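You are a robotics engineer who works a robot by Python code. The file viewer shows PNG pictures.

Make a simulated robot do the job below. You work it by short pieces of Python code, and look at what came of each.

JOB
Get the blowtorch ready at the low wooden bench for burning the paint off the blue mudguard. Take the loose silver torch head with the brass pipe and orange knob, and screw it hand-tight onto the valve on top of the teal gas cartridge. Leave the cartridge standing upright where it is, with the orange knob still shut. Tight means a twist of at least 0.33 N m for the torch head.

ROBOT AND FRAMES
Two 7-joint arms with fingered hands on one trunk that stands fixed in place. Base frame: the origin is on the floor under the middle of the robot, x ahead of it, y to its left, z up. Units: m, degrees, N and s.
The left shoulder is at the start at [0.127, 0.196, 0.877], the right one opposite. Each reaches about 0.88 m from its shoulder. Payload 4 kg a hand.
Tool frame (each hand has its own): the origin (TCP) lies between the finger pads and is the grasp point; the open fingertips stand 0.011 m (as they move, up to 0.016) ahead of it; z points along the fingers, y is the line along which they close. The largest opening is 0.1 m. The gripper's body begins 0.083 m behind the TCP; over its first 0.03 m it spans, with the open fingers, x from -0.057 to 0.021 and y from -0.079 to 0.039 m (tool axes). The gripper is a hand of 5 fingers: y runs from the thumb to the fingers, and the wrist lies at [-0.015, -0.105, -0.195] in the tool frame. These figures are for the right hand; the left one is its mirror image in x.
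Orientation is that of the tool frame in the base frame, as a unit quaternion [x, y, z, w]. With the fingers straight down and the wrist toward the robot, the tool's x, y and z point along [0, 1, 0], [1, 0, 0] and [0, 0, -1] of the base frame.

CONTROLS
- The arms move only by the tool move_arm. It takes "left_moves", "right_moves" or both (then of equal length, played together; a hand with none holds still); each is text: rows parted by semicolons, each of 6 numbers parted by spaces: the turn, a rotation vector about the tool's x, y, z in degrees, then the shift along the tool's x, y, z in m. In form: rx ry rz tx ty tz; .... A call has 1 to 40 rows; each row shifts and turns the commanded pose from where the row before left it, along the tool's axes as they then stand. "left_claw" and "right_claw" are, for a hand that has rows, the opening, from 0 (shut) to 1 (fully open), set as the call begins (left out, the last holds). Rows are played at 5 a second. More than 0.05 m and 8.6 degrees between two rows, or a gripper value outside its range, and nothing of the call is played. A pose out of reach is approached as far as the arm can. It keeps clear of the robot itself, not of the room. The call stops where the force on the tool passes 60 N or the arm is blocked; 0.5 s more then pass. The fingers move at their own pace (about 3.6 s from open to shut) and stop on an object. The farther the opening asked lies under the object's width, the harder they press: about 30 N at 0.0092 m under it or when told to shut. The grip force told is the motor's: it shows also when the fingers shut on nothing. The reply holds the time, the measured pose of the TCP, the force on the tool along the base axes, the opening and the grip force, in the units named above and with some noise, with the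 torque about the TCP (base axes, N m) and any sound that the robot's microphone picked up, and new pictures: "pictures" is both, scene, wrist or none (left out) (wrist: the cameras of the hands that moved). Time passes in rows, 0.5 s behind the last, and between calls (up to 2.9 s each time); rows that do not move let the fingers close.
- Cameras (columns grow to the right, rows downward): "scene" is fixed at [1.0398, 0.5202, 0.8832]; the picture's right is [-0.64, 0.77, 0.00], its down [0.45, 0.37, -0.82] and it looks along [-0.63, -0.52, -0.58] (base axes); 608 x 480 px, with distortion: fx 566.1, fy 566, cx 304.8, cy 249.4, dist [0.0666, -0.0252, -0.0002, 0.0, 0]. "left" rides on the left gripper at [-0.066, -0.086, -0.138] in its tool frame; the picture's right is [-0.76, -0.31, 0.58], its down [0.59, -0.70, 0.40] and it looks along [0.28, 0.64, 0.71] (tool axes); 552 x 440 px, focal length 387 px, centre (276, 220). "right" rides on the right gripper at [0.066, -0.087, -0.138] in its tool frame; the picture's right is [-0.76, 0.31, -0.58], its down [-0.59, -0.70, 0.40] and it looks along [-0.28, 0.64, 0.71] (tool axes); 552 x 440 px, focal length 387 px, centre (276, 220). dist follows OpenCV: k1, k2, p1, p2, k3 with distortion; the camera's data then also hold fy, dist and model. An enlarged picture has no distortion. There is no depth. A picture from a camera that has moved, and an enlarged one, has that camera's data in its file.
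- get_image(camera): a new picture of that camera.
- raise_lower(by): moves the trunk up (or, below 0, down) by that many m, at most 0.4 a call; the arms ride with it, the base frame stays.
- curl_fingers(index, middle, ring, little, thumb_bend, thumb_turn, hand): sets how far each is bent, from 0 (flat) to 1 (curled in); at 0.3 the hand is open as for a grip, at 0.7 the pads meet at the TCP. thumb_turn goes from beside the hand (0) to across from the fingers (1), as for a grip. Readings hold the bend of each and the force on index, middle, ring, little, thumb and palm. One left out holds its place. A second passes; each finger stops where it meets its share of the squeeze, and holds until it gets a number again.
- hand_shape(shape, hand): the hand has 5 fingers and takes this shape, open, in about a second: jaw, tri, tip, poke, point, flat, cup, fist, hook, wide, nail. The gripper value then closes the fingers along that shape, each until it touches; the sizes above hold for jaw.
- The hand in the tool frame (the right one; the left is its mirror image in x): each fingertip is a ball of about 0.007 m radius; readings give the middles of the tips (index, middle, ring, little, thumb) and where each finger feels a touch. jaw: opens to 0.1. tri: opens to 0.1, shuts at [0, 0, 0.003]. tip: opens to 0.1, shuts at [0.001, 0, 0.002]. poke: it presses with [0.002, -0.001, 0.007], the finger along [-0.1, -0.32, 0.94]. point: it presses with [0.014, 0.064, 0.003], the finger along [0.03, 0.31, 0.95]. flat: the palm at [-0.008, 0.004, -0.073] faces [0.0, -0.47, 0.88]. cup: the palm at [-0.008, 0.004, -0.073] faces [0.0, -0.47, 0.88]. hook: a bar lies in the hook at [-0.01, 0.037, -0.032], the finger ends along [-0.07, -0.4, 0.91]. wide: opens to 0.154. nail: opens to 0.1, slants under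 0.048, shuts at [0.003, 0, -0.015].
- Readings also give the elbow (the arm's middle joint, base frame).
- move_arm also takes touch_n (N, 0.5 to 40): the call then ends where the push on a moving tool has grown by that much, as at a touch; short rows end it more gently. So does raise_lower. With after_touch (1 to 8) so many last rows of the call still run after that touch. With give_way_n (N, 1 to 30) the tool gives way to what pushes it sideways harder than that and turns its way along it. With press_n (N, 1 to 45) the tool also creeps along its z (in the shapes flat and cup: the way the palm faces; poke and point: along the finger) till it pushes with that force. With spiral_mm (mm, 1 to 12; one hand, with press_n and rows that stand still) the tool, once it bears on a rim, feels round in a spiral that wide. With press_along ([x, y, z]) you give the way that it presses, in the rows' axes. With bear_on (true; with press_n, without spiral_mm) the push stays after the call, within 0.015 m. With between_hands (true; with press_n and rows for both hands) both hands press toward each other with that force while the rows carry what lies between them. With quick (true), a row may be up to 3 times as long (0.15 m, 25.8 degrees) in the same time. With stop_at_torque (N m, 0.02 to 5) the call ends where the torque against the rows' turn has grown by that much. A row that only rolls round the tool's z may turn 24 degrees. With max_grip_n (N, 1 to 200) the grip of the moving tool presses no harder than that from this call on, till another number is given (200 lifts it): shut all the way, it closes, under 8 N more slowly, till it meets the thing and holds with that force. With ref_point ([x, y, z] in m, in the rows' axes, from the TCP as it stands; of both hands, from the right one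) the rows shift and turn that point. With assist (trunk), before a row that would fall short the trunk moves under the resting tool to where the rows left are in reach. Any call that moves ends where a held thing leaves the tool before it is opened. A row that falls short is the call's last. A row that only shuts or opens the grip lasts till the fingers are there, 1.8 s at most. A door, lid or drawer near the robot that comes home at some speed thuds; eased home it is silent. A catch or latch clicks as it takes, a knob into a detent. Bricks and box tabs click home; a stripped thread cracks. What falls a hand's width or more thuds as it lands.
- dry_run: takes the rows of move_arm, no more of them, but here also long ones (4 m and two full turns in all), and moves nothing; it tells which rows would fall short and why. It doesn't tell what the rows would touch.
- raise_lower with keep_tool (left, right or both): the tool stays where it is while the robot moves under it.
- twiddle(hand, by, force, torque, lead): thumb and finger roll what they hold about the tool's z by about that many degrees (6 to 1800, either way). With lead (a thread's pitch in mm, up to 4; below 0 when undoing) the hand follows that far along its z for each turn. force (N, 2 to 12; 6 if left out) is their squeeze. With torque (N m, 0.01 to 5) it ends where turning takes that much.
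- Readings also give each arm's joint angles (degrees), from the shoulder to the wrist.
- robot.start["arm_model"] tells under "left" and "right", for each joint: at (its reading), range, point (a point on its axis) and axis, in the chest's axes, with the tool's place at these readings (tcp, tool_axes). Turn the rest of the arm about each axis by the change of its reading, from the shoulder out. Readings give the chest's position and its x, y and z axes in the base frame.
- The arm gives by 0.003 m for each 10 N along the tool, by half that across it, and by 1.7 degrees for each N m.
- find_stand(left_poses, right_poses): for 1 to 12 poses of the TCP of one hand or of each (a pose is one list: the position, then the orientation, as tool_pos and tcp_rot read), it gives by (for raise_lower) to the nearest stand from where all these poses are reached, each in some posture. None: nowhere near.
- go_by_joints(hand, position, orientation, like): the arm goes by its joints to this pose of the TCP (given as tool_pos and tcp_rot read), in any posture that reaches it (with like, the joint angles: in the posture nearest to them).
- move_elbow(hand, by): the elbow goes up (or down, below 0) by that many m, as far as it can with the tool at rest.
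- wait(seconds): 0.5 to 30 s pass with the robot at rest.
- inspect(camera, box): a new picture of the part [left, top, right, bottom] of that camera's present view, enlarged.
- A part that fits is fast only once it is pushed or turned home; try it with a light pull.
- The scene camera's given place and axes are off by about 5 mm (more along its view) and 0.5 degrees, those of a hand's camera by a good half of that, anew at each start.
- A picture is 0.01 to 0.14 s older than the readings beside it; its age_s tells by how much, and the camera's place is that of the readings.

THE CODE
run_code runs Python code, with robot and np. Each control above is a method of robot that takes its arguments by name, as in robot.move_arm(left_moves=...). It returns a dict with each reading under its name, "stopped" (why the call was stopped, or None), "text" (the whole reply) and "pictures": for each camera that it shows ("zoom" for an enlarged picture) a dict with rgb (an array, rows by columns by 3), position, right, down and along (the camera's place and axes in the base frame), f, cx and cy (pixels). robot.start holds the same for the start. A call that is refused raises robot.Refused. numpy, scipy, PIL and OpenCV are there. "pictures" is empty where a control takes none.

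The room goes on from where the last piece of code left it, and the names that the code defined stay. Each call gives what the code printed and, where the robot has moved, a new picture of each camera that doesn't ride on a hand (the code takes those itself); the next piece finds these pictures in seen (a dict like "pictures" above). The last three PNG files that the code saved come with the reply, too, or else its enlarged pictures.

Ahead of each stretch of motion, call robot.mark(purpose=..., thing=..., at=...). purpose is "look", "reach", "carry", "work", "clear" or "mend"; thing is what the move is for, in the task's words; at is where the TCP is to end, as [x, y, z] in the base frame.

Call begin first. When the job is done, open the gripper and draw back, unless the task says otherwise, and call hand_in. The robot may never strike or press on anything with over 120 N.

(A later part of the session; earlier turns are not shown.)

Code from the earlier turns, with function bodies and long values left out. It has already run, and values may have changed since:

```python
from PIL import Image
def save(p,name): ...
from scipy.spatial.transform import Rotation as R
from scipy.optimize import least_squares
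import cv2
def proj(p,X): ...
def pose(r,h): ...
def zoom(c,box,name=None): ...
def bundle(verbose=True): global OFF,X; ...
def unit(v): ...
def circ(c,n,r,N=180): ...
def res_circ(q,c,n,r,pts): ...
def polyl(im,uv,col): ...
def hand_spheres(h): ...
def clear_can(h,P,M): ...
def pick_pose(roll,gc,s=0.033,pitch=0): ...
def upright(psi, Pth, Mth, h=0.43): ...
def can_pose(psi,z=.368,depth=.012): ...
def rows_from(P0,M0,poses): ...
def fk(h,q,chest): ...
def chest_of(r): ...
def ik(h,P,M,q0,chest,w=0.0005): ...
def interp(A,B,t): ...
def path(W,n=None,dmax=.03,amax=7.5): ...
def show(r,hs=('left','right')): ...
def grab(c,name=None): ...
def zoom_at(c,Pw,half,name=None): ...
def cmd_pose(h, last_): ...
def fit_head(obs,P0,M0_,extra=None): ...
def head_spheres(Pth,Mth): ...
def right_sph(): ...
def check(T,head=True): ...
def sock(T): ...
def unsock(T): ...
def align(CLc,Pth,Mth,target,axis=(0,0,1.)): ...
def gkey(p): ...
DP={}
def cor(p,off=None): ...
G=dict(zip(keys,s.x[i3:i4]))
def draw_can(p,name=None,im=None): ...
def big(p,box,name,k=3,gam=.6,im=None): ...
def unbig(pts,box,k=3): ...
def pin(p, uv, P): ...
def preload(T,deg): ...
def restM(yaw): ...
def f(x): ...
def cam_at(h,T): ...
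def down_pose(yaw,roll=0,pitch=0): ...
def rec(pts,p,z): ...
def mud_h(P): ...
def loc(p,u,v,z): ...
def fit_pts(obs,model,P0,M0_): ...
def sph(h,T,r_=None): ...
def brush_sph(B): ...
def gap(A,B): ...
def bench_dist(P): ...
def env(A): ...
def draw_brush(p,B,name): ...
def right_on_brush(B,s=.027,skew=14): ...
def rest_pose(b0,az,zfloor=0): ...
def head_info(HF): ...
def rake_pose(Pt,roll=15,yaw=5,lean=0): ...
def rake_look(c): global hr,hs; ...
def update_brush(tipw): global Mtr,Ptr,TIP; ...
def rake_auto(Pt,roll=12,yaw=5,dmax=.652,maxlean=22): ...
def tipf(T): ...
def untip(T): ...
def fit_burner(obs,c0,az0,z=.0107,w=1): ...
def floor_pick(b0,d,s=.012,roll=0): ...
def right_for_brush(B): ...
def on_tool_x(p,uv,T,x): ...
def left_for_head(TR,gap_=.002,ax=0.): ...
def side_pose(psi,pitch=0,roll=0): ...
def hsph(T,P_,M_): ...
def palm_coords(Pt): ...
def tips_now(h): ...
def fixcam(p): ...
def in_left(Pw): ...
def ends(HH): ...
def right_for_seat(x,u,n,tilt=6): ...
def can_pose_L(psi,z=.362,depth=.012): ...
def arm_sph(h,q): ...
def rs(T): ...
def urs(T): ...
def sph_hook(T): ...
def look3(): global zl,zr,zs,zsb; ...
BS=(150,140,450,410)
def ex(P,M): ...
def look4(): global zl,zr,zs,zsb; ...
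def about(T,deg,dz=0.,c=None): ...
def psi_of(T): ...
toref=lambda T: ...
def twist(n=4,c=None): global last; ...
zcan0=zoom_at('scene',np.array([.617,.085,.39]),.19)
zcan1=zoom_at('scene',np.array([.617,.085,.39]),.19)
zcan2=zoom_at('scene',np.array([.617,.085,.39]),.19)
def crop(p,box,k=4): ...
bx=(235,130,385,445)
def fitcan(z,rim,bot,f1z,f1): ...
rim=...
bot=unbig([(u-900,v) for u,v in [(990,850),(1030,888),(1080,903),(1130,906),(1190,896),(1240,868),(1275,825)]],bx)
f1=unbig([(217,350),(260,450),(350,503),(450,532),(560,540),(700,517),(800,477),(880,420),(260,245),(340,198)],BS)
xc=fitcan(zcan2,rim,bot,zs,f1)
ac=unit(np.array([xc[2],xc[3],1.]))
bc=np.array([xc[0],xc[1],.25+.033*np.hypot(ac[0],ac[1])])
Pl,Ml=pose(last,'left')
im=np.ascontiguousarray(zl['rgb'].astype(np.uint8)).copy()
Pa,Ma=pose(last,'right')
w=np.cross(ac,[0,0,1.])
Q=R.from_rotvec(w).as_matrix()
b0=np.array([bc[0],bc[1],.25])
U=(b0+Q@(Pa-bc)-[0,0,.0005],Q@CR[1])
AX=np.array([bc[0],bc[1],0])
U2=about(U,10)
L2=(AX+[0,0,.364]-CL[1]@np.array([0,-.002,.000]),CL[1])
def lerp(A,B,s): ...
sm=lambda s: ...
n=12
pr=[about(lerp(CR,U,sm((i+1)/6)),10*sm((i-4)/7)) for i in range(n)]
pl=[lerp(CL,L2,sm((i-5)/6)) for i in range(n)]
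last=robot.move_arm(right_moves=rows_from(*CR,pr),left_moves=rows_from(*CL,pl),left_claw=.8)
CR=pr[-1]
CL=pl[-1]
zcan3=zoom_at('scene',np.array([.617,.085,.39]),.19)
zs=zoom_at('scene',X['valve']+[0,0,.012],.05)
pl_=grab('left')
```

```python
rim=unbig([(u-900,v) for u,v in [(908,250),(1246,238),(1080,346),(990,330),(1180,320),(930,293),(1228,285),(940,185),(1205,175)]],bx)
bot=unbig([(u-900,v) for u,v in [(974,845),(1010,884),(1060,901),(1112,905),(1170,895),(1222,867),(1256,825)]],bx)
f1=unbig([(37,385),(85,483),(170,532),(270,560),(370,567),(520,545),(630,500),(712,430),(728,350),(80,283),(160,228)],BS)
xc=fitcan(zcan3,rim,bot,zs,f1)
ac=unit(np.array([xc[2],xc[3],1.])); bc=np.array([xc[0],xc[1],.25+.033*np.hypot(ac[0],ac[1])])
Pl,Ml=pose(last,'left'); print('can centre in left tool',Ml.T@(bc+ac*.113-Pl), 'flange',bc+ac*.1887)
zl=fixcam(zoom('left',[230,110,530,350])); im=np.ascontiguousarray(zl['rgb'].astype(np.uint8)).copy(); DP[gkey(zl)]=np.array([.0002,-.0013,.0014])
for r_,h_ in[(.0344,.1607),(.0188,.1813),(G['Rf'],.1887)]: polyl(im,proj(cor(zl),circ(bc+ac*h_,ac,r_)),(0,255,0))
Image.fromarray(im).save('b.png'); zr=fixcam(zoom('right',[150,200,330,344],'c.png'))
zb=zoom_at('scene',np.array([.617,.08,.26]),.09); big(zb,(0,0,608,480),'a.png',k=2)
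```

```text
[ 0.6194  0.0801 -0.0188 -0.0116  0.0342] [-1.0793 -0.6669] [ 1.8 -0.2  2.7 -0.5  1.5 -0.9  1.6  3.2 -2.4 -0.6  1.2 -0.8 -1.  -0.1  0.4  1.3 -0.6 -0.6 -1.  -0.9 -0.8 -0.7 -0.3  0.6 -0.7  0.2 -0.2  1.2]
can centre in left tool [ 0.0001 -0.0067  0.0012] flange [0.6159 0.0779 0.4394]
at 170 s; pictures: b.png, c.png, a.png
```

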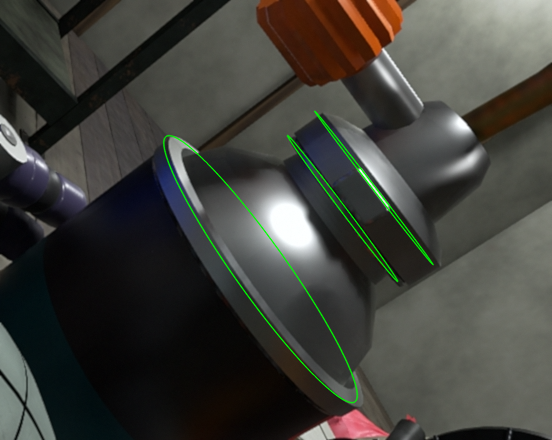

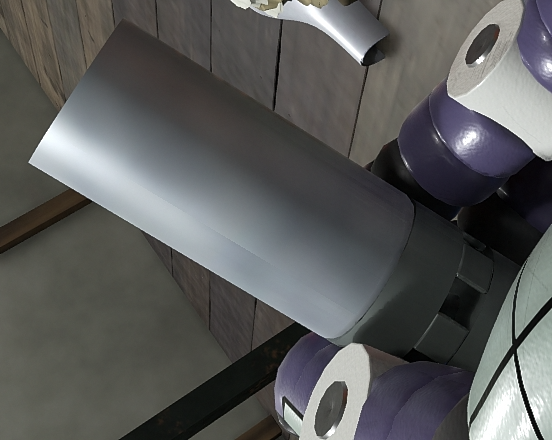

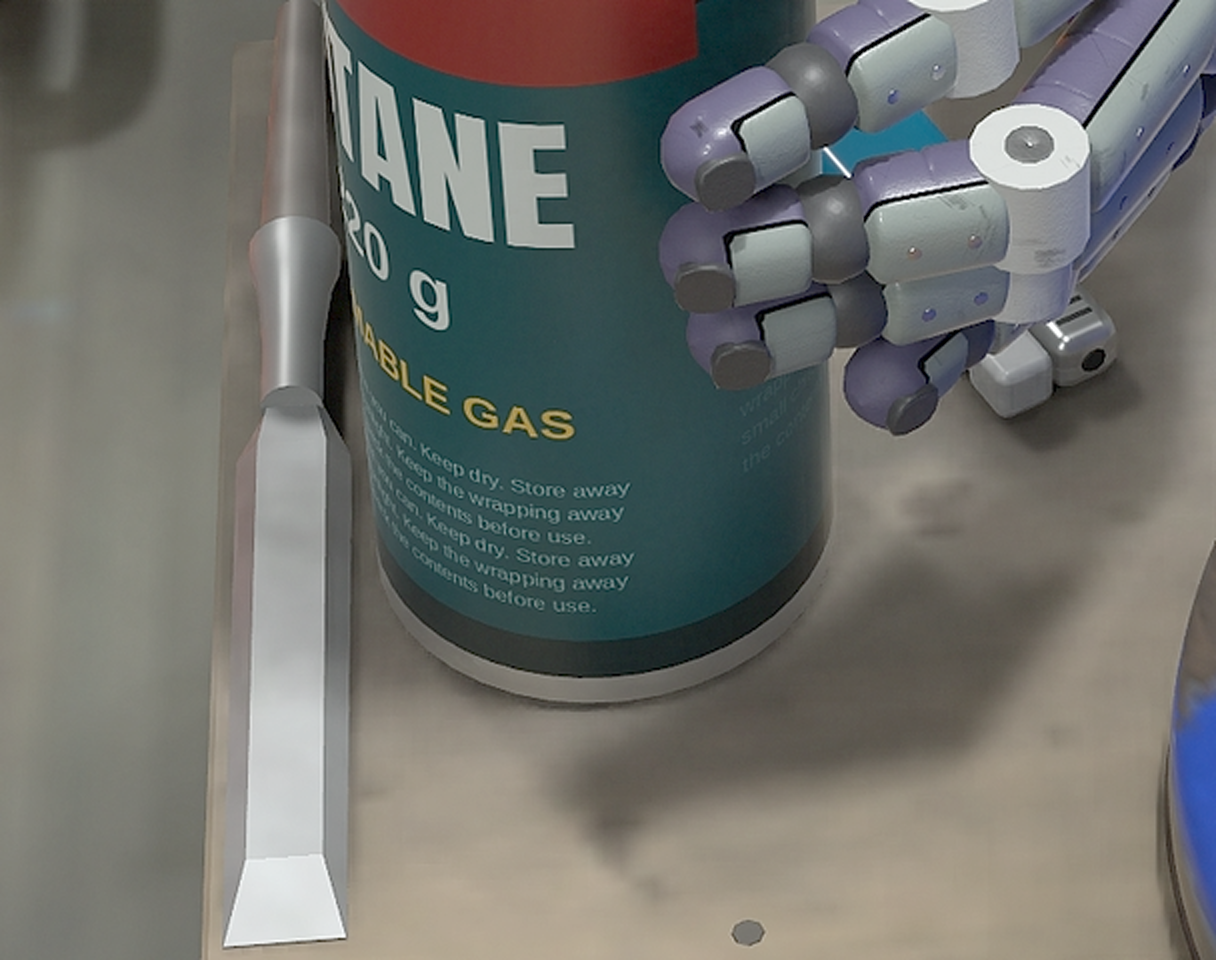

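```python
Pa,Ma=pose(last,'right')
w=np.cross(ac,[0,0,1.]); Q=R.from_rotvec(w).as_matrix(); b0=np.array([bc[0],bc[1],.25]); AX=np.array([bc[0],bc[1],0])
U=(b0+Q@(Pa-bc)+[0,0,.0007],Q@CR[1])
L2=(AX+[0,0,.364]-CL[1]@np.array([0,-.002,.000]),CL[1]); print(U[0]-CR[0],L2[0]-CL[0])
n=9
pr=[lerp(CR,U,sm((i+1)/4)) for i in range(n)]; pl=[lerp(CL,L2,sm((i+1)/2)) for i in range(n)]
last=robot.move_arm(right_moves=rows_from(*CR,pr),left_moves=rows_from(*CL,pl),left_claw=0.); show(last)
assert not last['stopped']
CR=pr[-1]; CL=pl[-1]
zcan4=zoom_at('scene',np.array([.617,.085,.39]),.19); zs=zoom_at('scene',X['valve']+[0,0,.012],.05); big(zs,BS,'a.png')
Image.fromarray(np.hstack([crop(z,bx,3) for z in (zcan1,zcan3,zcan4)])).save('b.png'); zl=fixcam(zoom('left',[230,110,530,350],'c.png'))
```

```text
[0.005  0.0025 0.0021] [ 0.0014 -0.0033  0.    ]
t 171.7 stopped None {"left joints allow a turn about the tool's z of": [360.0, -70.0], "right joints allow a turn about the tool's z of": [180.0, -40.0], 'trunk travel left (down, up)': [0.0, 0.747], 'chest position': [0.1419, -0.0005, 0.8031]}
{'tool_pos': [0.6185, 0.0801, 0.3635], 'tcp_rot': [0.135, 0.694, -0.136, 0.694], 'force': [-2.8, -0.6, 0.2], 'mean force': [-0.79, -0.23, -0.06], 'torque': [0.09, -0.01, -0.15], 'opening': 0.0557, 'grip_force': 30.1, 'shape': 'jaw', 'bend': [0.49, 0.48, 0.49, 0.35, 0.46, 0.99], 'finger forces': [15.9, 10.0, 5.0, 0.0, 32.3, 0.1], 'fingertips': [[-0.0065, 0.0342, 0.0035], [0.0106, 0.0333, 0.0038], [0.0273, 0.0346, -0.0003], [0.0433, 0.0496, -0.0188], [-0.0005, -0.0424, 0.0042]], 'touch': [[-0.0062, 0.0302, 0.0016], [0.0107, 0.03, 0.0038], [0.0278, 0.0297, 0.0004], None, [0.0, -0.0368, 0.0041]], 'joint angles': [22.3, 7.9, -34.6, 86.1, 82.1, 50.7, 17.1], 'elbow': [0.1492, 0.2249, 0.4485]}
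{'tool_pos': [0.6349, 0.0325, 0.5265], 'tcp_rot': [0.554, -0.182, 0.592, -0.556], 'force': [1.0, 1.0, 2.1], 'mean force': [0.22, 0.69, 0.66], 'torque': [0.08, 0.03, 0.0], 'opening': 0.0054, 'grip_force': 18.7, 'shape': 'jaw', 'bend': [0.69, 0.72, 0.71, 0.71, 0.67, 1.0], 'finger forces': [13.0, 0.9, 0.0, 0.7, 15.3, 0.0], 'fingertips': [[0.0063, 0.0093, 0.0032], [-0.0103, 0.0043, 0.0024], [-0.0276, 0.0051, 0.0014], [-0.0423, 0.0078, -0.0114], [-0.0008, -0.012, 0.0033]], 'touch': [[0.0075, 0.0081, -0.0126], [-0.01, 0.0052, -0.0082], None, [-0.0444, 0.0038, -0.02], [-0.0002, -0.0116, -0.0072]], 'joint angles': [72.3, 25.3, -88.2, 114.7, 149.3, 81.2, 59.1], 'elbow': [0.3827, -0.3181, 0.562]}
at 172 s; pictures: scene, a.png, b.png, c.png
```

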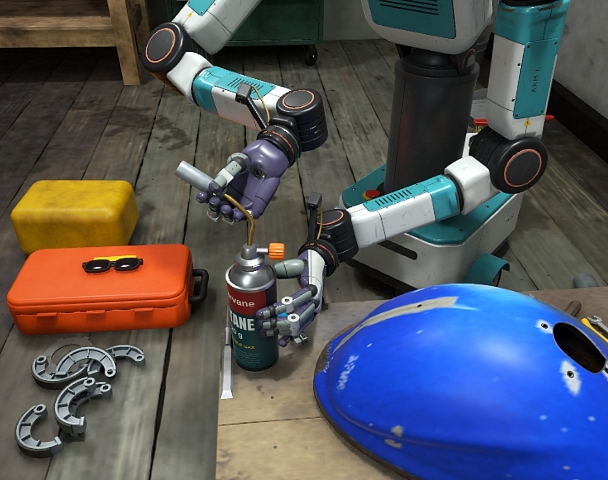

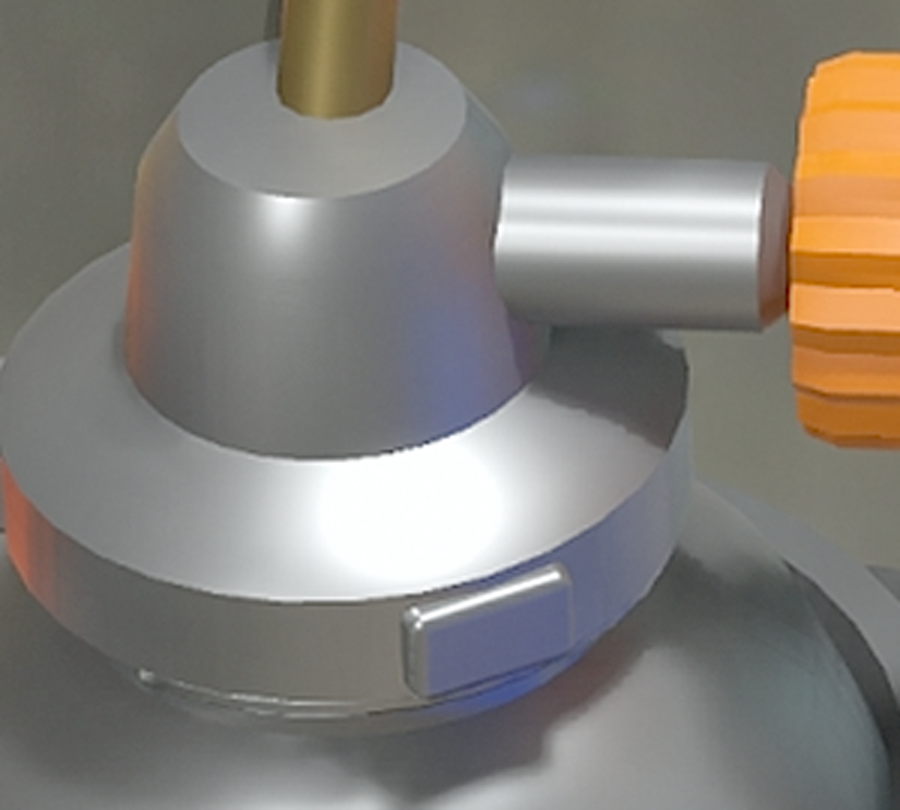

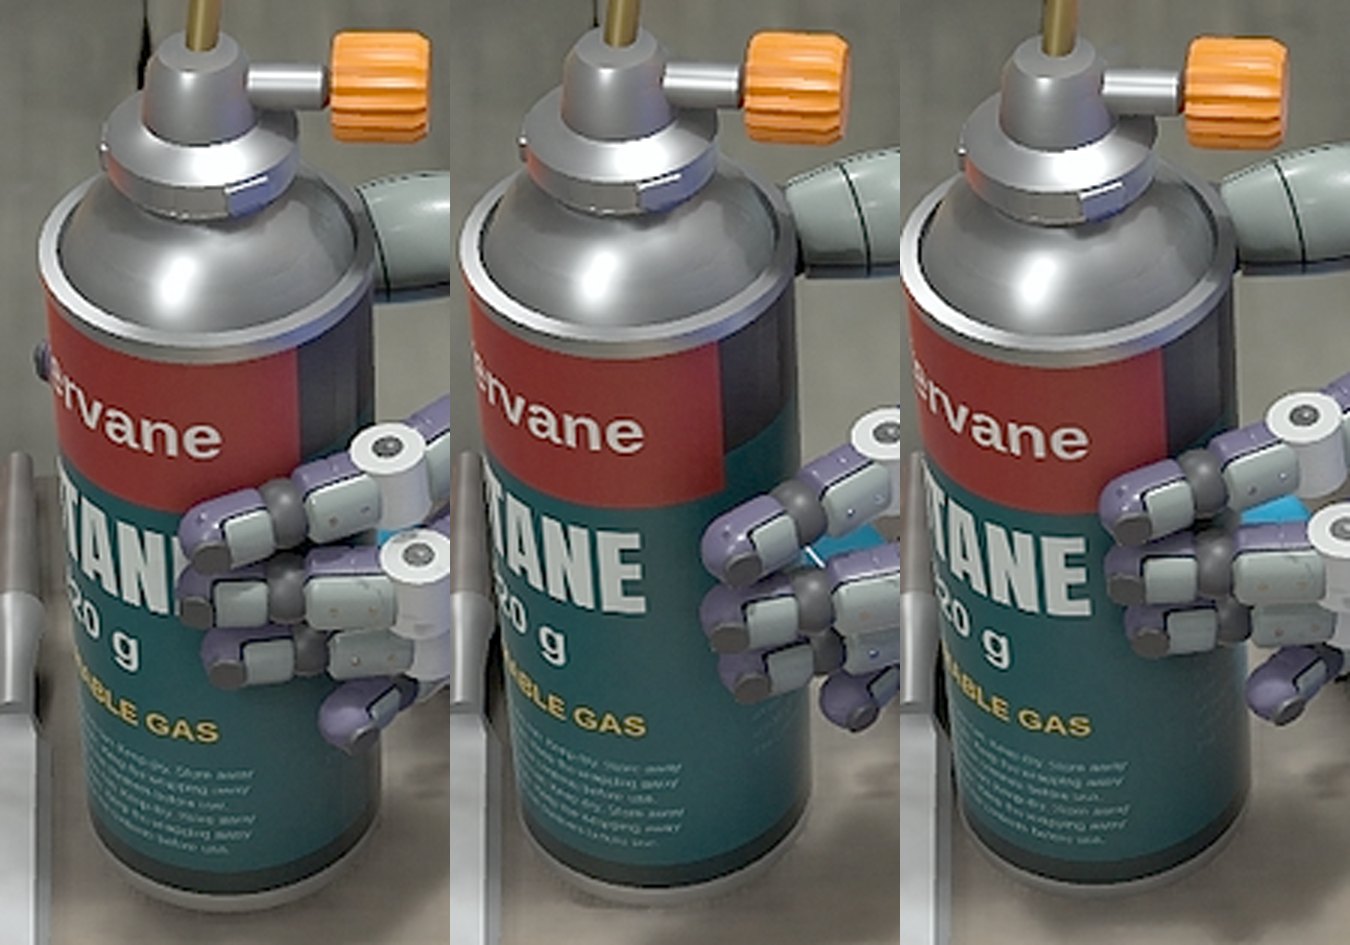

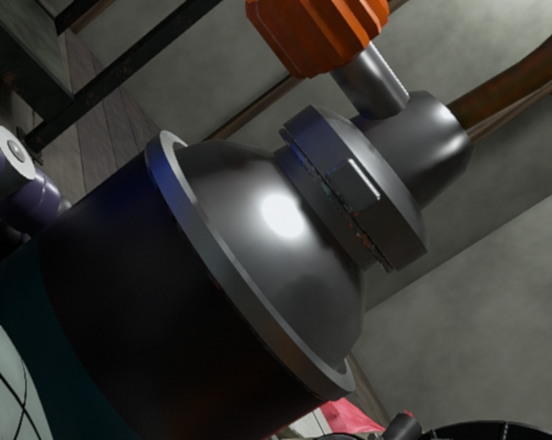

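```python
bx2=(225,130,375,445)
big(zcan4,bx2,'a.png')
rim=unbig([(u-900,v) for u,v in [(898,255),(1235,240),(1070,350),(980,334),(1170,324),(920,297),(1217,289),(930,189),(1194,179)]],bx)
bot=unbig([(u-900,v) for u,v in [(965,835),(1001,873),(1051,891),(1103,895),(1161,885),(1213,857),(1247,815)]],bx)
f1=unbig([(-3,420),(45,518),(130,567),(230,595),(330,602),(480,580),(590,535),(672,465),(688,385),(40,318),(120,258)],BS)
xc=fitcan(zcan4,rim,bot,zs,f1)
ac=unit(np.array([xc[2],xc[3],1.])); bc=np.array([xc[0],xc[1],.25+.033*np.hypot(ac[0],ac[1])])
Pl,Ml=pose(last,'left'); print('can centre in left tool',Ml.T@(bc+ac*.113-Pl), 'flange',bc+ac*.1887)
im=np.ascontiguousarray(zcan4['rgb'].astype(np.uint8)).copy()
for r_,h_ in[(.0344,.1607),(xc[4],.001),(G['Rf'],.1887)]: polyl(im,proj(cor(zcan4),circ(bc+ac*h_,ac,r_)),(0,255,0))
big(zcan4,bx2,'b.png',im=im)
zh=zoom_at('scene',np.array([.62,.04,.50]),.11,'c.png')
```

```text
[0.6178 0.0757 0.0033 0.0084 0.0342] [0.1903 0.4829] [ 1.6 -0.9 -0.1 -2.9 -0.3 -1.9  0.4  1.8 -4.4  0.3  0.8 -1.1 -1.6 -0.5  0.5  1.8 -0.2  0.6 -0.1 -0.1 -0.2 -0.1  0.4  1.2 -1.2 -1.7 -2.4  1.2]
can centre in left tool [ 0.0002 -0.0033  0.001 ] flange [0.6184 0.0773 0.439 ]
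at 172 s; pictures: a.png, b.png, c.png
```

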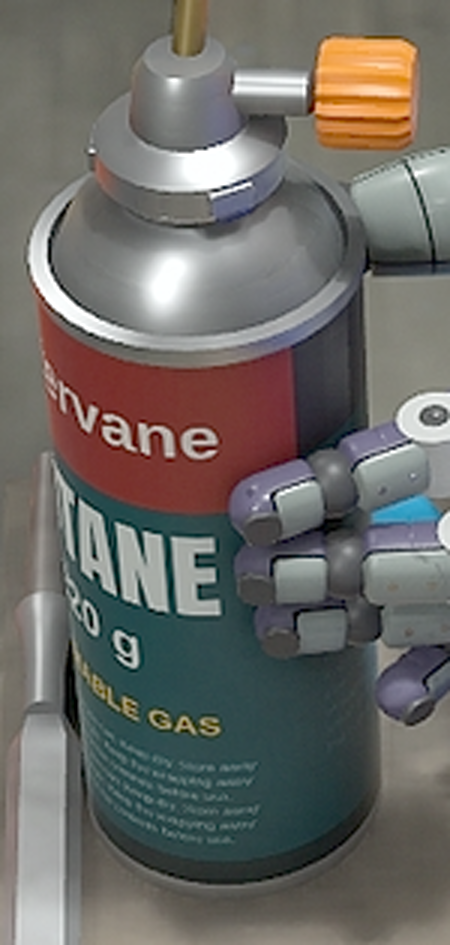

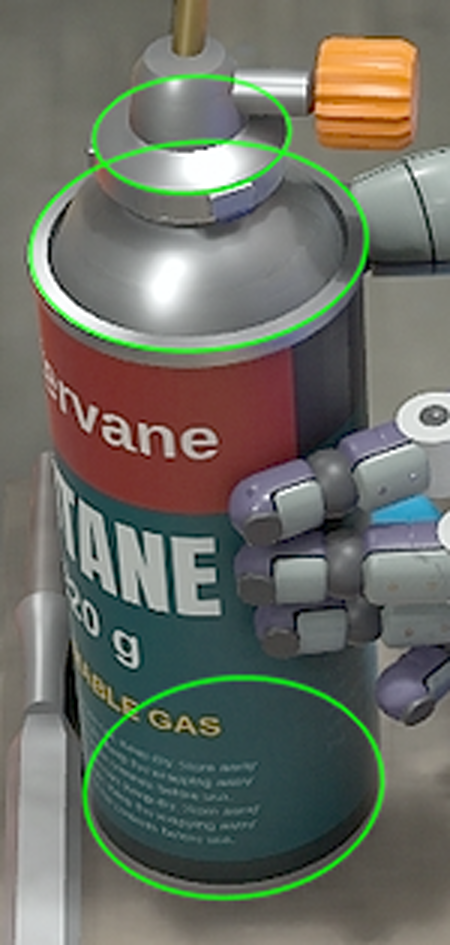

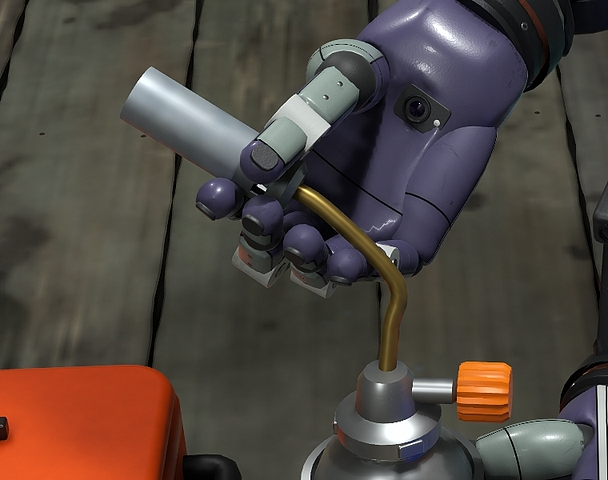

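```python
AX=np.array([.6183,.0770,0.]); AXn=AX.copy()
robot.mark(purpose='work',thing='gas cartridge: hold it down on the bench',at=CL[0].tolist())
last=robot.move_arm(left_moves='; '.join(['0 0 0 0 0 0']*4),press_n=12,press_along=[1,0,0],bear_on=True); show(last)
zcan5=zoom_at('scene',np.array([.617,.085,.39]),.19)
Image.fromarray(np.hstack([crop(z,bx2,3) for z in (zcan4,zcan5)])).save('b.png'); zl5=fixcam(zoom('left',[230,110,530,350],'c.png'))
```

```text
t 172.7 stopped None {"left joints allow a turn about the tool's z of": [360.0, -70.0], 'trunk travel left (down, up)': [0.0, 0.747], 'chest position': [0.1412, -0.0006, 0.8033]}
{'tool_pos': [0.6185, 0.0808, 0.3626], 'tcp_rot': [0.139, 0.692, -0.132, 0.696], 'force': [-3.7, 0.0, 12.1], 'mean force': [-2.89, -0.34, 8.63], 'still pressing with': 12, 'torque': [0.32, -0.12, -0.16], 'opening': 0.0549, 'grip_force': 30.5, 'shape': 'jaw', 'bend': [0.49, 0.48, 0.49, 0.35, 0.46, 0.98], 'finger forces': [16.0, 10.1, 5.0, 0.0, 32.4, 0.1], 'fingertips': [[-0.0065, 0.0341, 0.004], [0.0103, 0.0344, 0.0043], [0.0273, 0.0346, -0.0003], [0.0433, 0.0496, -0.0188], [-0.003, -0.0422, 0.0036]], 'touch': [[-0.0077, 0.0301, 0.0022], [0.0097, 0.0307, 0.0042], [0.0272, 0.0304, -0.0007], None, [-0.0024, -0.0368, 0.0049]], 'joint angles': [22.8, 7.9, -34.9, 84.8, 80.9, 51.4, 18.6], 'elbow': [0.1523, 0.2278, 0.4501]}
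{'tool_pos': [0.6349, 0.0325, 0.5265], 'tcp_rot': [0.554, -0.182, 0.593, -0.556], 'force': [2.5, 1.0, 0.4], 'mean force': [2.26, 1.19, 0.44], 'torque': [0.02, 0.01, -0.02], 'opening': 0.0054, 'grip_force': 17.8, 'shape': 'jaw', 'bend': [0.69, 0.72, 0.71, 0.71, 0.67, 1.0], 'finger forces': [12.7, 1.1, 0.1, 2.2, 15.2, 0.1], 'fingertips': [[0.0063, 0.0093, 0.0032], [-0.0103, 0.0043, 0.0024], [-0.0276, 0.0051, 0.0014], [-0.0418, 0.0072, -0.0117], [-0.0009, -0.0121, 0.003]], 'touch': [[0.0087, 0.0084, -0.0122], [-0.0095, 0.0046, -0.0083], None, [-0.0439, 0.0031, -0.0194], [0.0, -0.0119, -0.0082]], 'joint angles': [72.3, 25.3, -88.3, 114.5, 149.2, 81.1, 59.2], 'elbow': [0.3827, -0.3181, 0.562]}
at 173 s; pictures: scene, b.png, c.png
```

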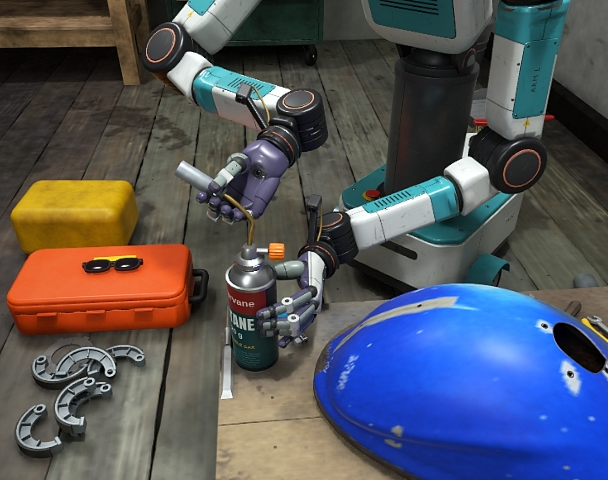

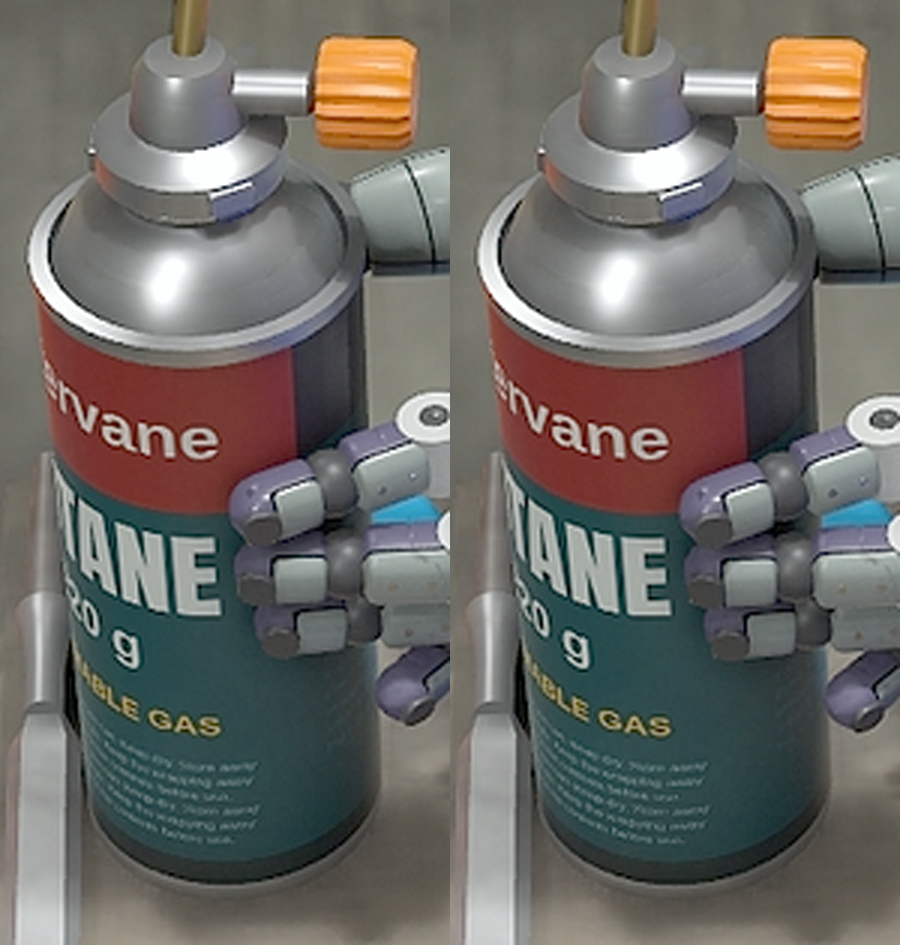

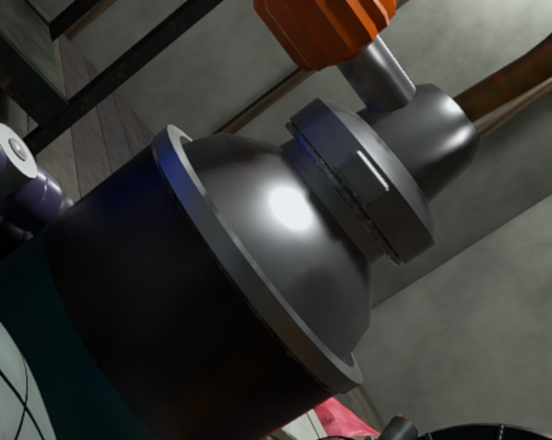

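```python
def tighten(deg,pull,stop,n=10):
    global last,CR
    rp_=CR[1].T@(np.r_[AX[:2],CR[0][2]]-CR[0]); tr=lambda T:(T[0]+T[1]@rp_,T[1])
    v=np.array([min(1,(i+1)/2,(n-i)/2) for i in range(n)]); s=np.cumsum(v)/v.sum(); ps=[]
    for x in s:
        T=about(CR,-deg*x); ps.append((T[0]-pull*x*T[1][:,2],T[1]))
    robot.mark(purpose='work',thing='torch head: tighten it hand-tight',at=ps[-1][0].tolist())
    last=robot.move_arm(right_moves=rows_from(*tr(CR),[tr(T) for T in ps]),ref_point=rp_.tolist(),stop_at_torque=stop); show(last)
    CR=ps[-1] if not last['stopped'] else cmd_pose('right',last); print(psi_of(CR))
tighten(7,.003,.33,12)
tw=twist(2)
zcan6=zoom_at('scene',np.array([.617,.085,.39]),.19)
Image.fromarray(np.hstack([crop(z,bx2,3) for z in (zcan5,zcan6)])).save('b.png'); zl6=fixcam(zoom('left',[230,110,530,350],'c.png')); zh=zoom_at('scene',np.array([.62,.04,.50]),.11,'a.png')
```

```text
t 175.6 stopped None {"right joints allow a turn about the tool's z of": [190.0, -40.0], 'trunk travel left (down, up)': [0.0, 0.747], 'chest position': [0.1422, 0.0013, 0.802]}
{'tool_pos': [0.6173, 0.0794, 0.3625], 'tcp_rot': [0.14, 0.689, -0.137, 0.698], 'force': [-8.9, -2.9, 11.5], 'still pressing with': 12, 'torque': [0.16, -0.16, -0.39], 'opening': 0.0548, 'grip_force': 29.8, 'shape': 'jaw', 'bend': [0.48, 0.48, 0.49, 0.45, 0.46, 0.99], 'finger forces': [15.6, 9.7, 5.5, 0.0, 35.0, 0.0], 'fingertips': [[-0.0065, 0.0341, 0.004], [0.011, 0.034, 0.0042], [0.0273, 0.0346, -0.0003], [0.0434, 0.0408, -0.0138], [-0.0014, -0.0422, 0.0043]], 'touch': [[-0.0071, 0.0299, 0.0009], [0.012, 0.0305, 0.0049], [0.027, 0.0301, -0.0001], None, [-0.002, -0.0375, 0.0039]], 'joint angles': [22.4, 8.2, -35.0, 85.7, 81.0, 50.9, 18.5], 'elbow': [0.1513, 0.2304, 0.4494]}
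{'tool_pos': [0.6275, 0.0305, 0.5265], 'tcp_rot': [0.541, -0.212, 0.626, -0.52], 'force': [7.0, 1.9, 3.7], 'torque': [0.0, -0.02, 0.07], 'opening': 0.0054, 'grip_force': 18.0, 'shape': 'jaw', 'bend': [0.68, 0.72, 0.71, 0.71, 0.67, 1.0], 'finger forces': [12.2, 0.9, 0.0, 1.6, 14.9, 0.0], 'fingertips': [[0.0057, 0.0105, 0.0024], [-0.0103, 0.0043, 0.0024], [-0.0276, 0.0051, 0.0014], [-0.0417, 0.0062, -0.0121], [-0.0009, -0.0121, 0.003]], 'touch': [[0.0063, 0.0082, -0.0112], [-0.009, 0.0054, -0.0082], None, [-0.0438, 0.0033, -0.0234], [-0.0001, -0.0125, -0.007]], 'joint angles': [70.7, 21.4, -87.7, 113.3, 147.2, 89.6, 58.9], 'elbow': [0.381, -0.2933, 0.5483]}
17.98741516623671
[[ 0.34  6.24  1.18  3.25  0.01  0.02  0.04 -0.35 -9.33 -2.18 12.    0.16 -0.19 -0.37]
 [ 0.32  5.87  1.76  1.94 -0.02  0.01  0.03 -0.13 -8.8  -2.81 11.36  0.2  -0.15 -0.16]]
mean [ 0.329  6.055  1.47   2.595 -0.005  0.015  0.035 -0.239 -9.065 -2.495 11.68   0.18  -0.17  -0.265]
at 177 s; pictures: scene, b.png, c.png, a.png
```

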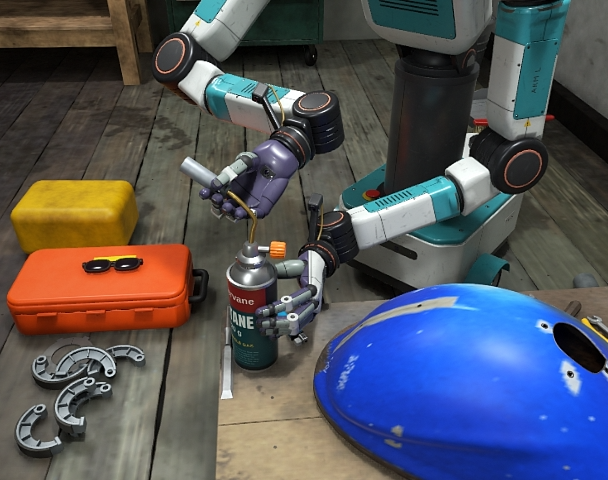

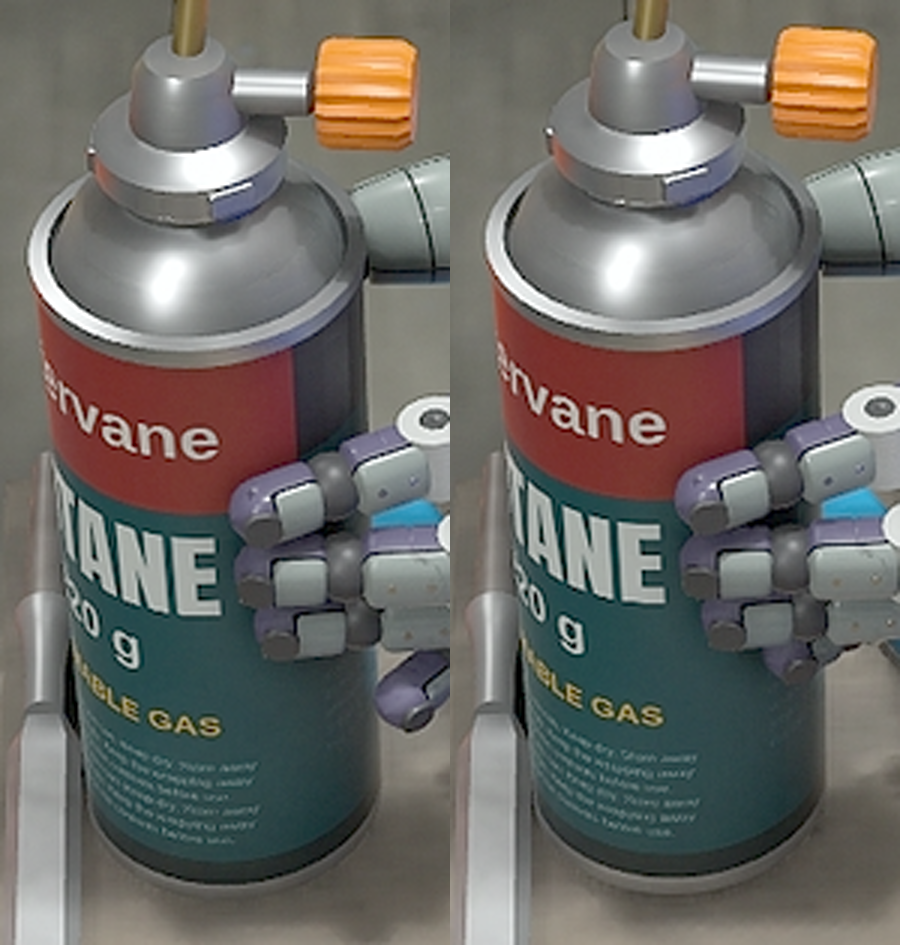

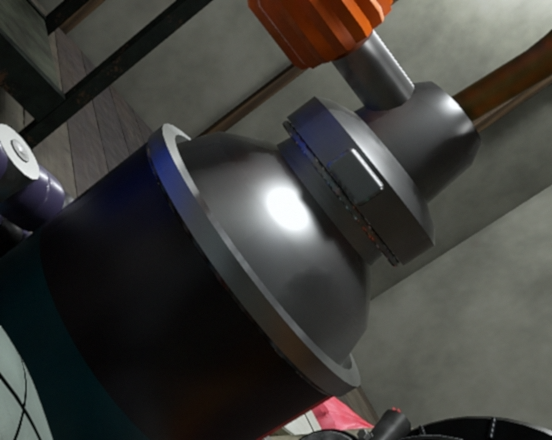

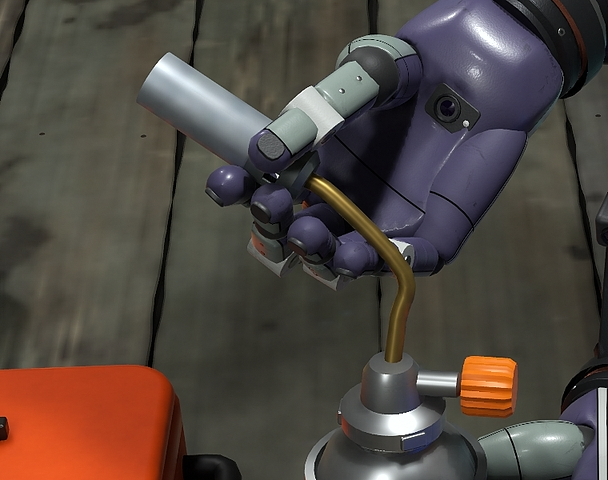

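```python
def track(z0,z1,c,hw,hh,sr=14):
    a=cv2.resize(z0['rgb'].astype(np.float32)/255,None,fx=4,fy=4,interpolation=cv2.INTER_CUBIC).clip(0,1)**.6; b=cv2.resize(z1['rgb'].astype(np.float32)/255,None,fx=4,fy=4,interpolation=cv2.INTER_CUBIC).clip(0,1)**.6
    u,v=[int(round(x*4)) for x in c]; t=a[v-hh*4:v+hh*4,u-hw*4:u+hw*4]; S=b[v-(hh+sr)*4:v+(hh+sr)*4,u-(hw+sr)*4:u+(hw+sr)*4]
    m=cv2.matchTemplate(S,t,cv2.TM_CCOEFF_NORMED); _,mx,_,l=cv2.minMaxLoc(m); return np.array(l)/4-sr,mx
F_={n:(unbig([p],bx2)[0],w,h) for n,p,w,h in [('body',(187,90),21,20),('knob',(368,92),20,22),('rim',(196,290),58,24),('ane',(165,432),22,12),('gas',(180,720),16,8),('lug',(232,200),10,7)]}
zz=[zcan0,zcan1,zcan2,zcan3,zcan4,zcan5,zcan6]
def relang(z):
    d={n:track(zcan5,z,*f)[0] for n,f in F_.items()}
    sc=z['f']/.75/1000
    head=(d['knob'][1]-d['body'][1])/(sc*36*.6*np.pi/180); lug=-(d['lug'][0]-d['body'][0])/(sc*20*np.pi/180*.93)
    tilt=(d['body'][0]-d['rim'][0])/(sc*42)
    can=-(d['ane'][0]-(d['rim'][0]-tilt*sc*20))/(sc*33*np.pi/180)
    return np.round([head-np.degrees(tilt)*.8/.6,head,lug,can,np.degrees(tilt)],1),d
for z in zz:
    a,d=relang(z); print(z['cx'],z['cy'],a,'rel',round(a[0]-a[3],1),{k:v.tolist() for k,v in d.items()})
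```

```text
408.9 156.8 [-7.2 -6.4 -0.9  1.5  0.6] rel -8.7 {'body': [13.5, -1.5], 'knob': [14.0, -5.5], 'rim': [12.75, -0.75], 'ane': [11.0, -0.5], 'gas': [10.0, 1.75], 'lug': [14.0, -1.75]}
408.9 156.8 [-2.1 -1.6 -0.   2.4  0.4] rel -4.5 {'body': [14.0, -1.5], 'knob': [14.0, -2.5], 'rim': [13.5, -1.25], 'ane': [11.0, -1.0], 'gas': [9.25, 1.5], 'lug': [14.0, -1.5]}
408.9 156.8 [ 3.2  3.2 -0.   2.4  0. ] rel 0.8 {'body': [14.0, -3.0], 'knob': [14.0, -1.0], 'rim': [14.0, -7.0], 'ane': [11.75, -4.75], 'gas': [6.25, -2.0], 'lug': [14.0, -3.75]}
408.9 156.8 [0.9 1.2 1.9 1.7 0.2] rel -0.8 {'body': [4.0, -3.0], 'knob': [3.5, -2.25], 'rim': [3.75, -3.0], 'ane': [2.0, -2.75], 'gas': [1.75, -0.5], 'lug': [3.0, -3.0]}
408.9 156.8 [ 0.   0.   0.5 -0.   0. ] rel 0.0 {'body': [0.0, 0.0], 'knob': [0.0, 0.0], 'rim': [0.0, -0.25], 'ane': [0.0, 0.0], 'gas': [0.0, 0.0], 'lug': [-0.25, 0.0]}
408.9 156.8 [ 0.  0. -0. -0.  0.] rel 0.0 {'body': [0.0, 0.0], 'knob': [0.0, 0.0], 'rim': [0.0, 0.0], 'ane': [0.0, 0.0], 'gas': [0.0, 0.0], 'lug': [0.0, 0.0]}
408.9 156.8 [1.7 2.8 3.2 2.4 0.8] rel -0.7 {'body': [3.25, -5.25], 'knob': [2.75, -3.5], 'rim': [2.25, -5.75], 'ane': [-0.5, -5.5], 'gas': [-2.5, -4.0], 'lug': [1.5, -5.0]}
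at 177 s; pictures: none, as the robot has not moved
```

```python
track.__defaults__=(26,)
for z in zz:
    a,d=relang(z); print(a,'rel knob',round(a[0]-a[3],1),'rel lug',round(a[2]-a[3],1),{k:v.tolist() for k,v in d.items()})
```

```text
[-7.2 -6.4 -2.8  1.5  0.6] rel knob -8.7 rel lug -4.3 {'body': [13.5, -1.5], 'knob': [14.25, -5.5], 'rim': [12.75, -0.75], 'ane': [11.0, -0.5], 'gas': [10.0, 1.75], 'lug': [15.0, -2.0]}
[-2.6 -1.2 -1.4  2.   1. ] rel knob -4.6 rel lug -3.4 {'body': [14.75, -1.75], 'knob': [15.0, -2.5], 'rim': [13.5, -1.25], 'ane': [11.0, -1.0], 'gas': [9.25, 1.5], 'lug': [15.5, -2.0]}
[ 4.5  7.2 -1.4  6.3  2.1] rel knob -1.8 rel lug -7.7 {'body': [21.5, -5.0], 'knob': [20.5, -0.5], 'rim': [19.0, -5.75], 'ane': [11.75, -4.75], 'gas': [6.25, -2.0], 'lug': [22.25, -5.75]}
[0.9 1.2 1.9 1.7 0.2] rel knob -0.8 rel lug 0.2 {'body': [4.0, -3.0], 'knob': [3.5, -2.25], 'rim': [3.75, -3.0], 'ane': [2.0, -2.75], 'gas': [1.75, -0.5], 'lug': [3.0, -3.0]}
[ 0.   0.   0.5 -0.   0. ] rel knob 0.0 rel lug 0.5 {'body': [0.0, 0.0], 'knob': [0.0, 0.0], 'rim': [0.0, -0.25], 'ane': [0.0, 0.0], 'gas': [0.0, 0.0], 'lug': [-0.25, 0.0]}
[ 0.  0. -0. -0.  0.] rel knob 0.0 rel lug 0.0 {'body': [0.0, 0.0], 'knob': [0.0, 0.0], 'rim': [0.0, 0.0], 'ane': [0.0, 0.0], 'gas': [0.0, 0.0], 'lug': [0.0, 0.0]}
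[1.7 2.8 3.2 2.4 0.8] rel knob -0.7 rel lug 0.8 {'body': [3.25, -5.25], 'knob': [2.75, -3.5], 'rim': [2.25, -5.75], 'ane': [-0.5, -5.5], 'gas': [-2.5, -4.0], 'lug': [1.5, -5.0]}
at 177 s; pictures: none, as the robot has not moved
```

```python
AX=np.array([.6135,.0765,0.]); AXn=AX.copy()
print([round(gap(sph('right',about(CR,-d)),sph('left',CL)),4) for d in (0,5,10)], robot.dry_run(right_moves=rows_from(*CR,[about(CR,-a) for a in (2,4,6,8)]))['text'][:60])
tighten(8,0,.17,12)
def tau(r):
    return [round(float(np.cross(np.array(r[h+'_tool_pos'])-AXn,r[h+'_force'])[2]+r[h+'_torque'][2]),3) for h in('right','left')]
print(tau(last)); tw=twist(1)
zcan7=zoom_at('scene',np.array([.617,.085,.39]),.19); a,d=relang(zcan7); print(a,'rel',a[0]-a[3],a[2]-a[3],d)
Image.fromarray(np.hstack([crop(z,bx2,3) for z in (zcan5,zcan6,zcan7)])).save('b.png'); zl7=fixcam(zoom('left',[230,110,530,350],'c.png')); zh=zoom_at('scene',np.array([.62,.04,.50]),.11,'a.png')
```

```text
[0.0361, 0.0333, 0.0327] every row is in reach
right fingertips at the last pose, as 
t 179.8 stopped None {"right joints allow a turn about the tool's z of": [200.0, -50.0], 'trunk travel left (down, up)': [0.0, 0.747], 'chest position': [0.1422, 0.0005, 0.804]}
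{'tool_pos': [0.6172, 0.0793, 0.3632], 'tcp_rot': [0.139, 0.691, -0.136, 0.697], 'force': [-7.6, -5.0, 12.1], 'still pressing with': 12, 'torque': [0.24, -0.16, -0.25], 'opening': 0.0513, 'grip_force': 29.7, 'shape': 'jaw', 'bend': [0.49, 0.49, 0.49, 0.5, 0.47, 0.99], 'finger forces': [16.7, 8.3, 4.2, 0.0, 34.7, 0.0], 'fingertips': [[-0.0065, 0.033, 0.004], [0.0101, 0.0331, 0.0036], [0.0271, 0.0343, 0.0007], [0.0426, 0.0341, -0.0128], [-0.0014, -0.0416, 0.0042]], 'touch': [[-0.0067, 0.0294, -0.0006], [0.0103, 0.0285, 0.0043], [0.0276, 0.0293, 0.0003], None, [-0.0019, -0.0379, 0.0014]], 'joint angles': [22.6, 7.9, -35.1, 85.3, 80.9, 51.1, 18.5], 'elbow': [0.1516, 0.2278, 0.4535]}
{'tool_pos': [0.6202, 0.03, 0.5271], 'tcp_rot': [0.524, -0.251, 0.661, -0.475], 'force': [7.9, 1.8, 2.7], 'torque': [-0.01, 0.02, 0.05], 'opening': 0.006, 'grip_force': 18.5, 'shape': 'jaw', 'bend': [0.69, 0.73, 0.71, 0.71, 0.66, 1.0], 'finger forces': [11.5, 0.3, 0.0, 1.4, 15.0, 0.0], 'fingertips': [[0.0075, 0.0088, 0.0021], [-0.0111, 0.0023, 0.0009], [-0.0276, 0.0051, 0.0014], [-0.0419, 0.0072, -0.0114], [-0.0005, -0.011, 0.0022]], 'touch': [[0.0083, 0.008, -0.0132], [-0.0088, 0.0037, -0.0097], None, [-0.0453, 0.004, -0.0274], [0.001, -0.0114, -0.0094]], 'joint angles': [62.9, 15.6, -80.5, 110.2, 140.6, 94.5, 53.9], 'elbow': [0.3523, -0.2589, 0.5198]}
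9.987415166236708
[0.429, -0.247]
[[ 0.34  6.06  2.18  2.55 -0.04 -0.04  0.04 -0.23 -8.3  -5.16 11.97  0.25 -0.16 -0.23]]
mean [ 0.336  6.06   2.18   2.55  -0.04  -0.04   0.04  -0.226 -8.3   -5.16  11.97   0.25  -0.16  -0.23 ]
[ 3.8  6.  -2.3  5.3  1.6] rel -1.5 -7.6 {'body': array([ 8., -9.]), 'knob': array([ 6.75, -5.25]), 'rim': array([ 6.  , -9.75]), 'ane': array([  0., -10.]), 'gas': array([-4.75, -7.25]), 'lug': array([  9.25, -10.  ])}
at 180 s; pictures: scene, b.png, c.png, a.png
```

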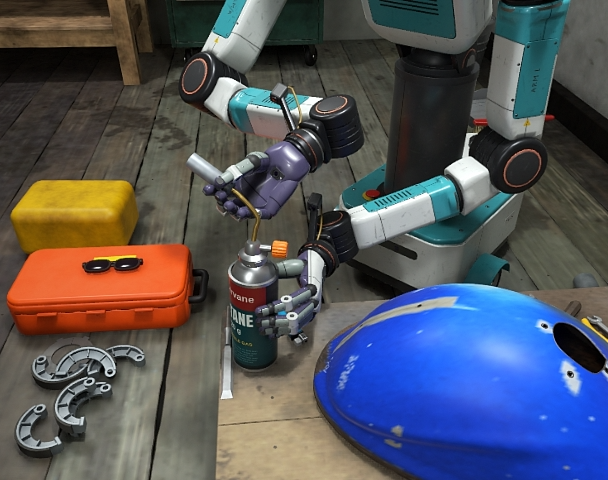

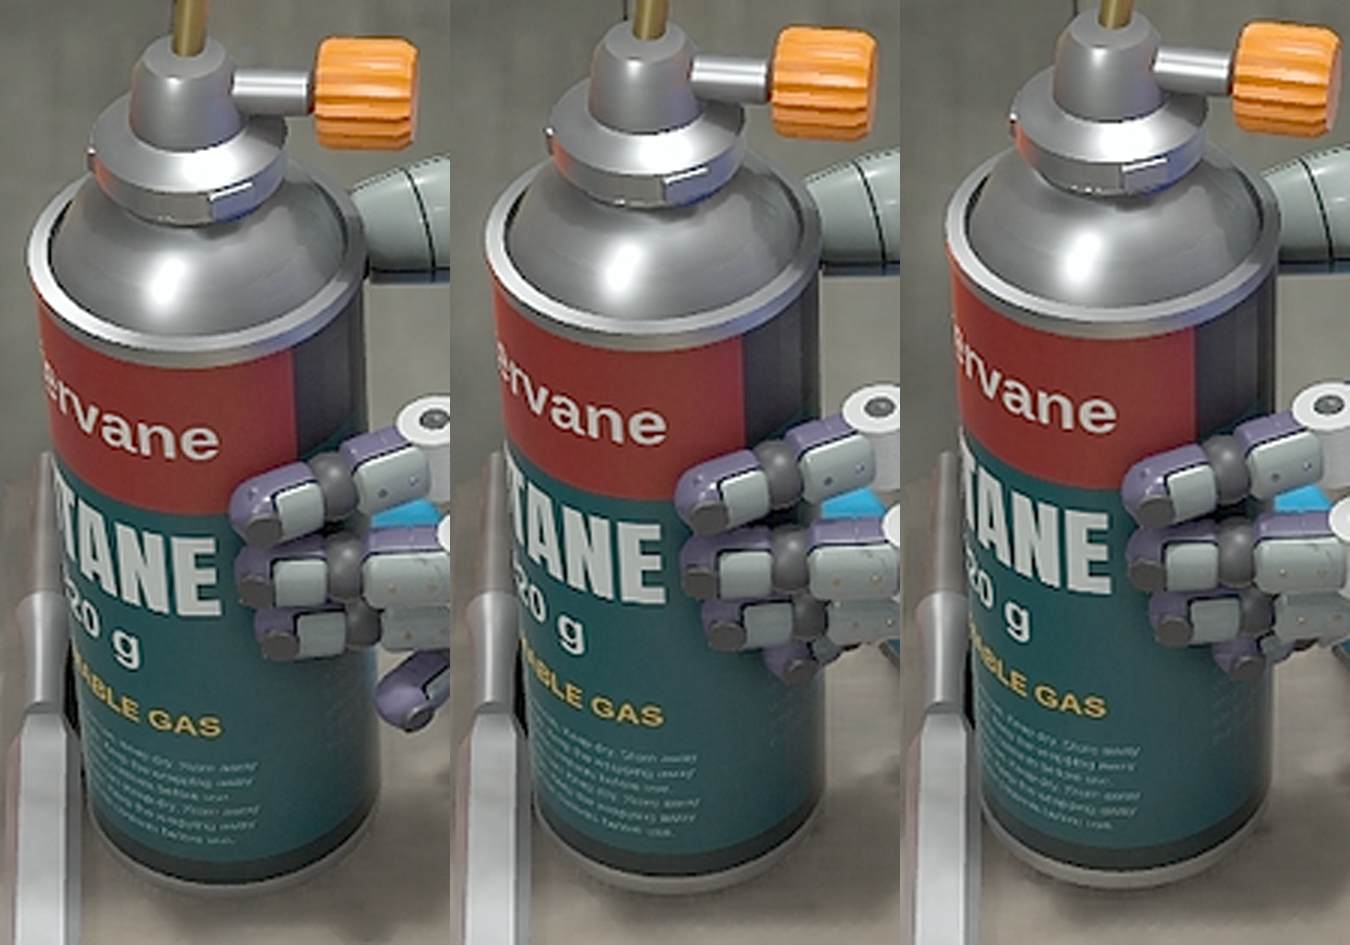

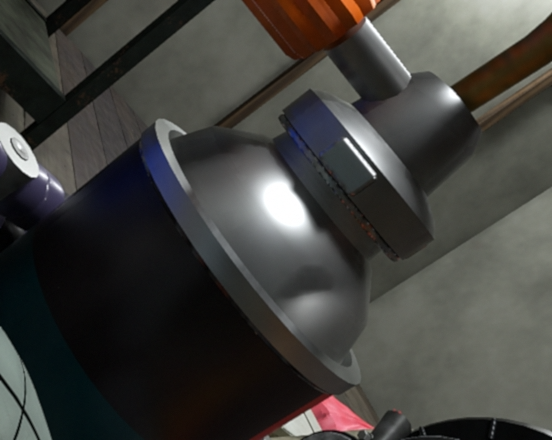

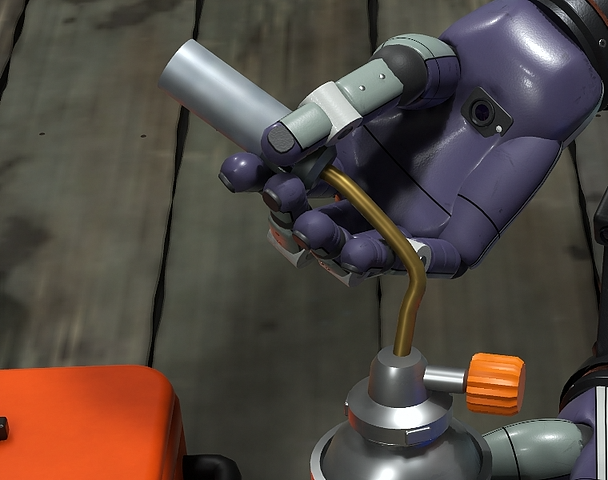

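```python
zs=zoom_at('scene',np.array([.610,.077,.45]),.05); big(zs,BS,'a.png'); big(zcan7,bx2,'b.png'); BH=(140,20,450,320); big(zh,BH,'c.png')
```

```text
at 180 s; pictures: a.png, b.png, c.png
```

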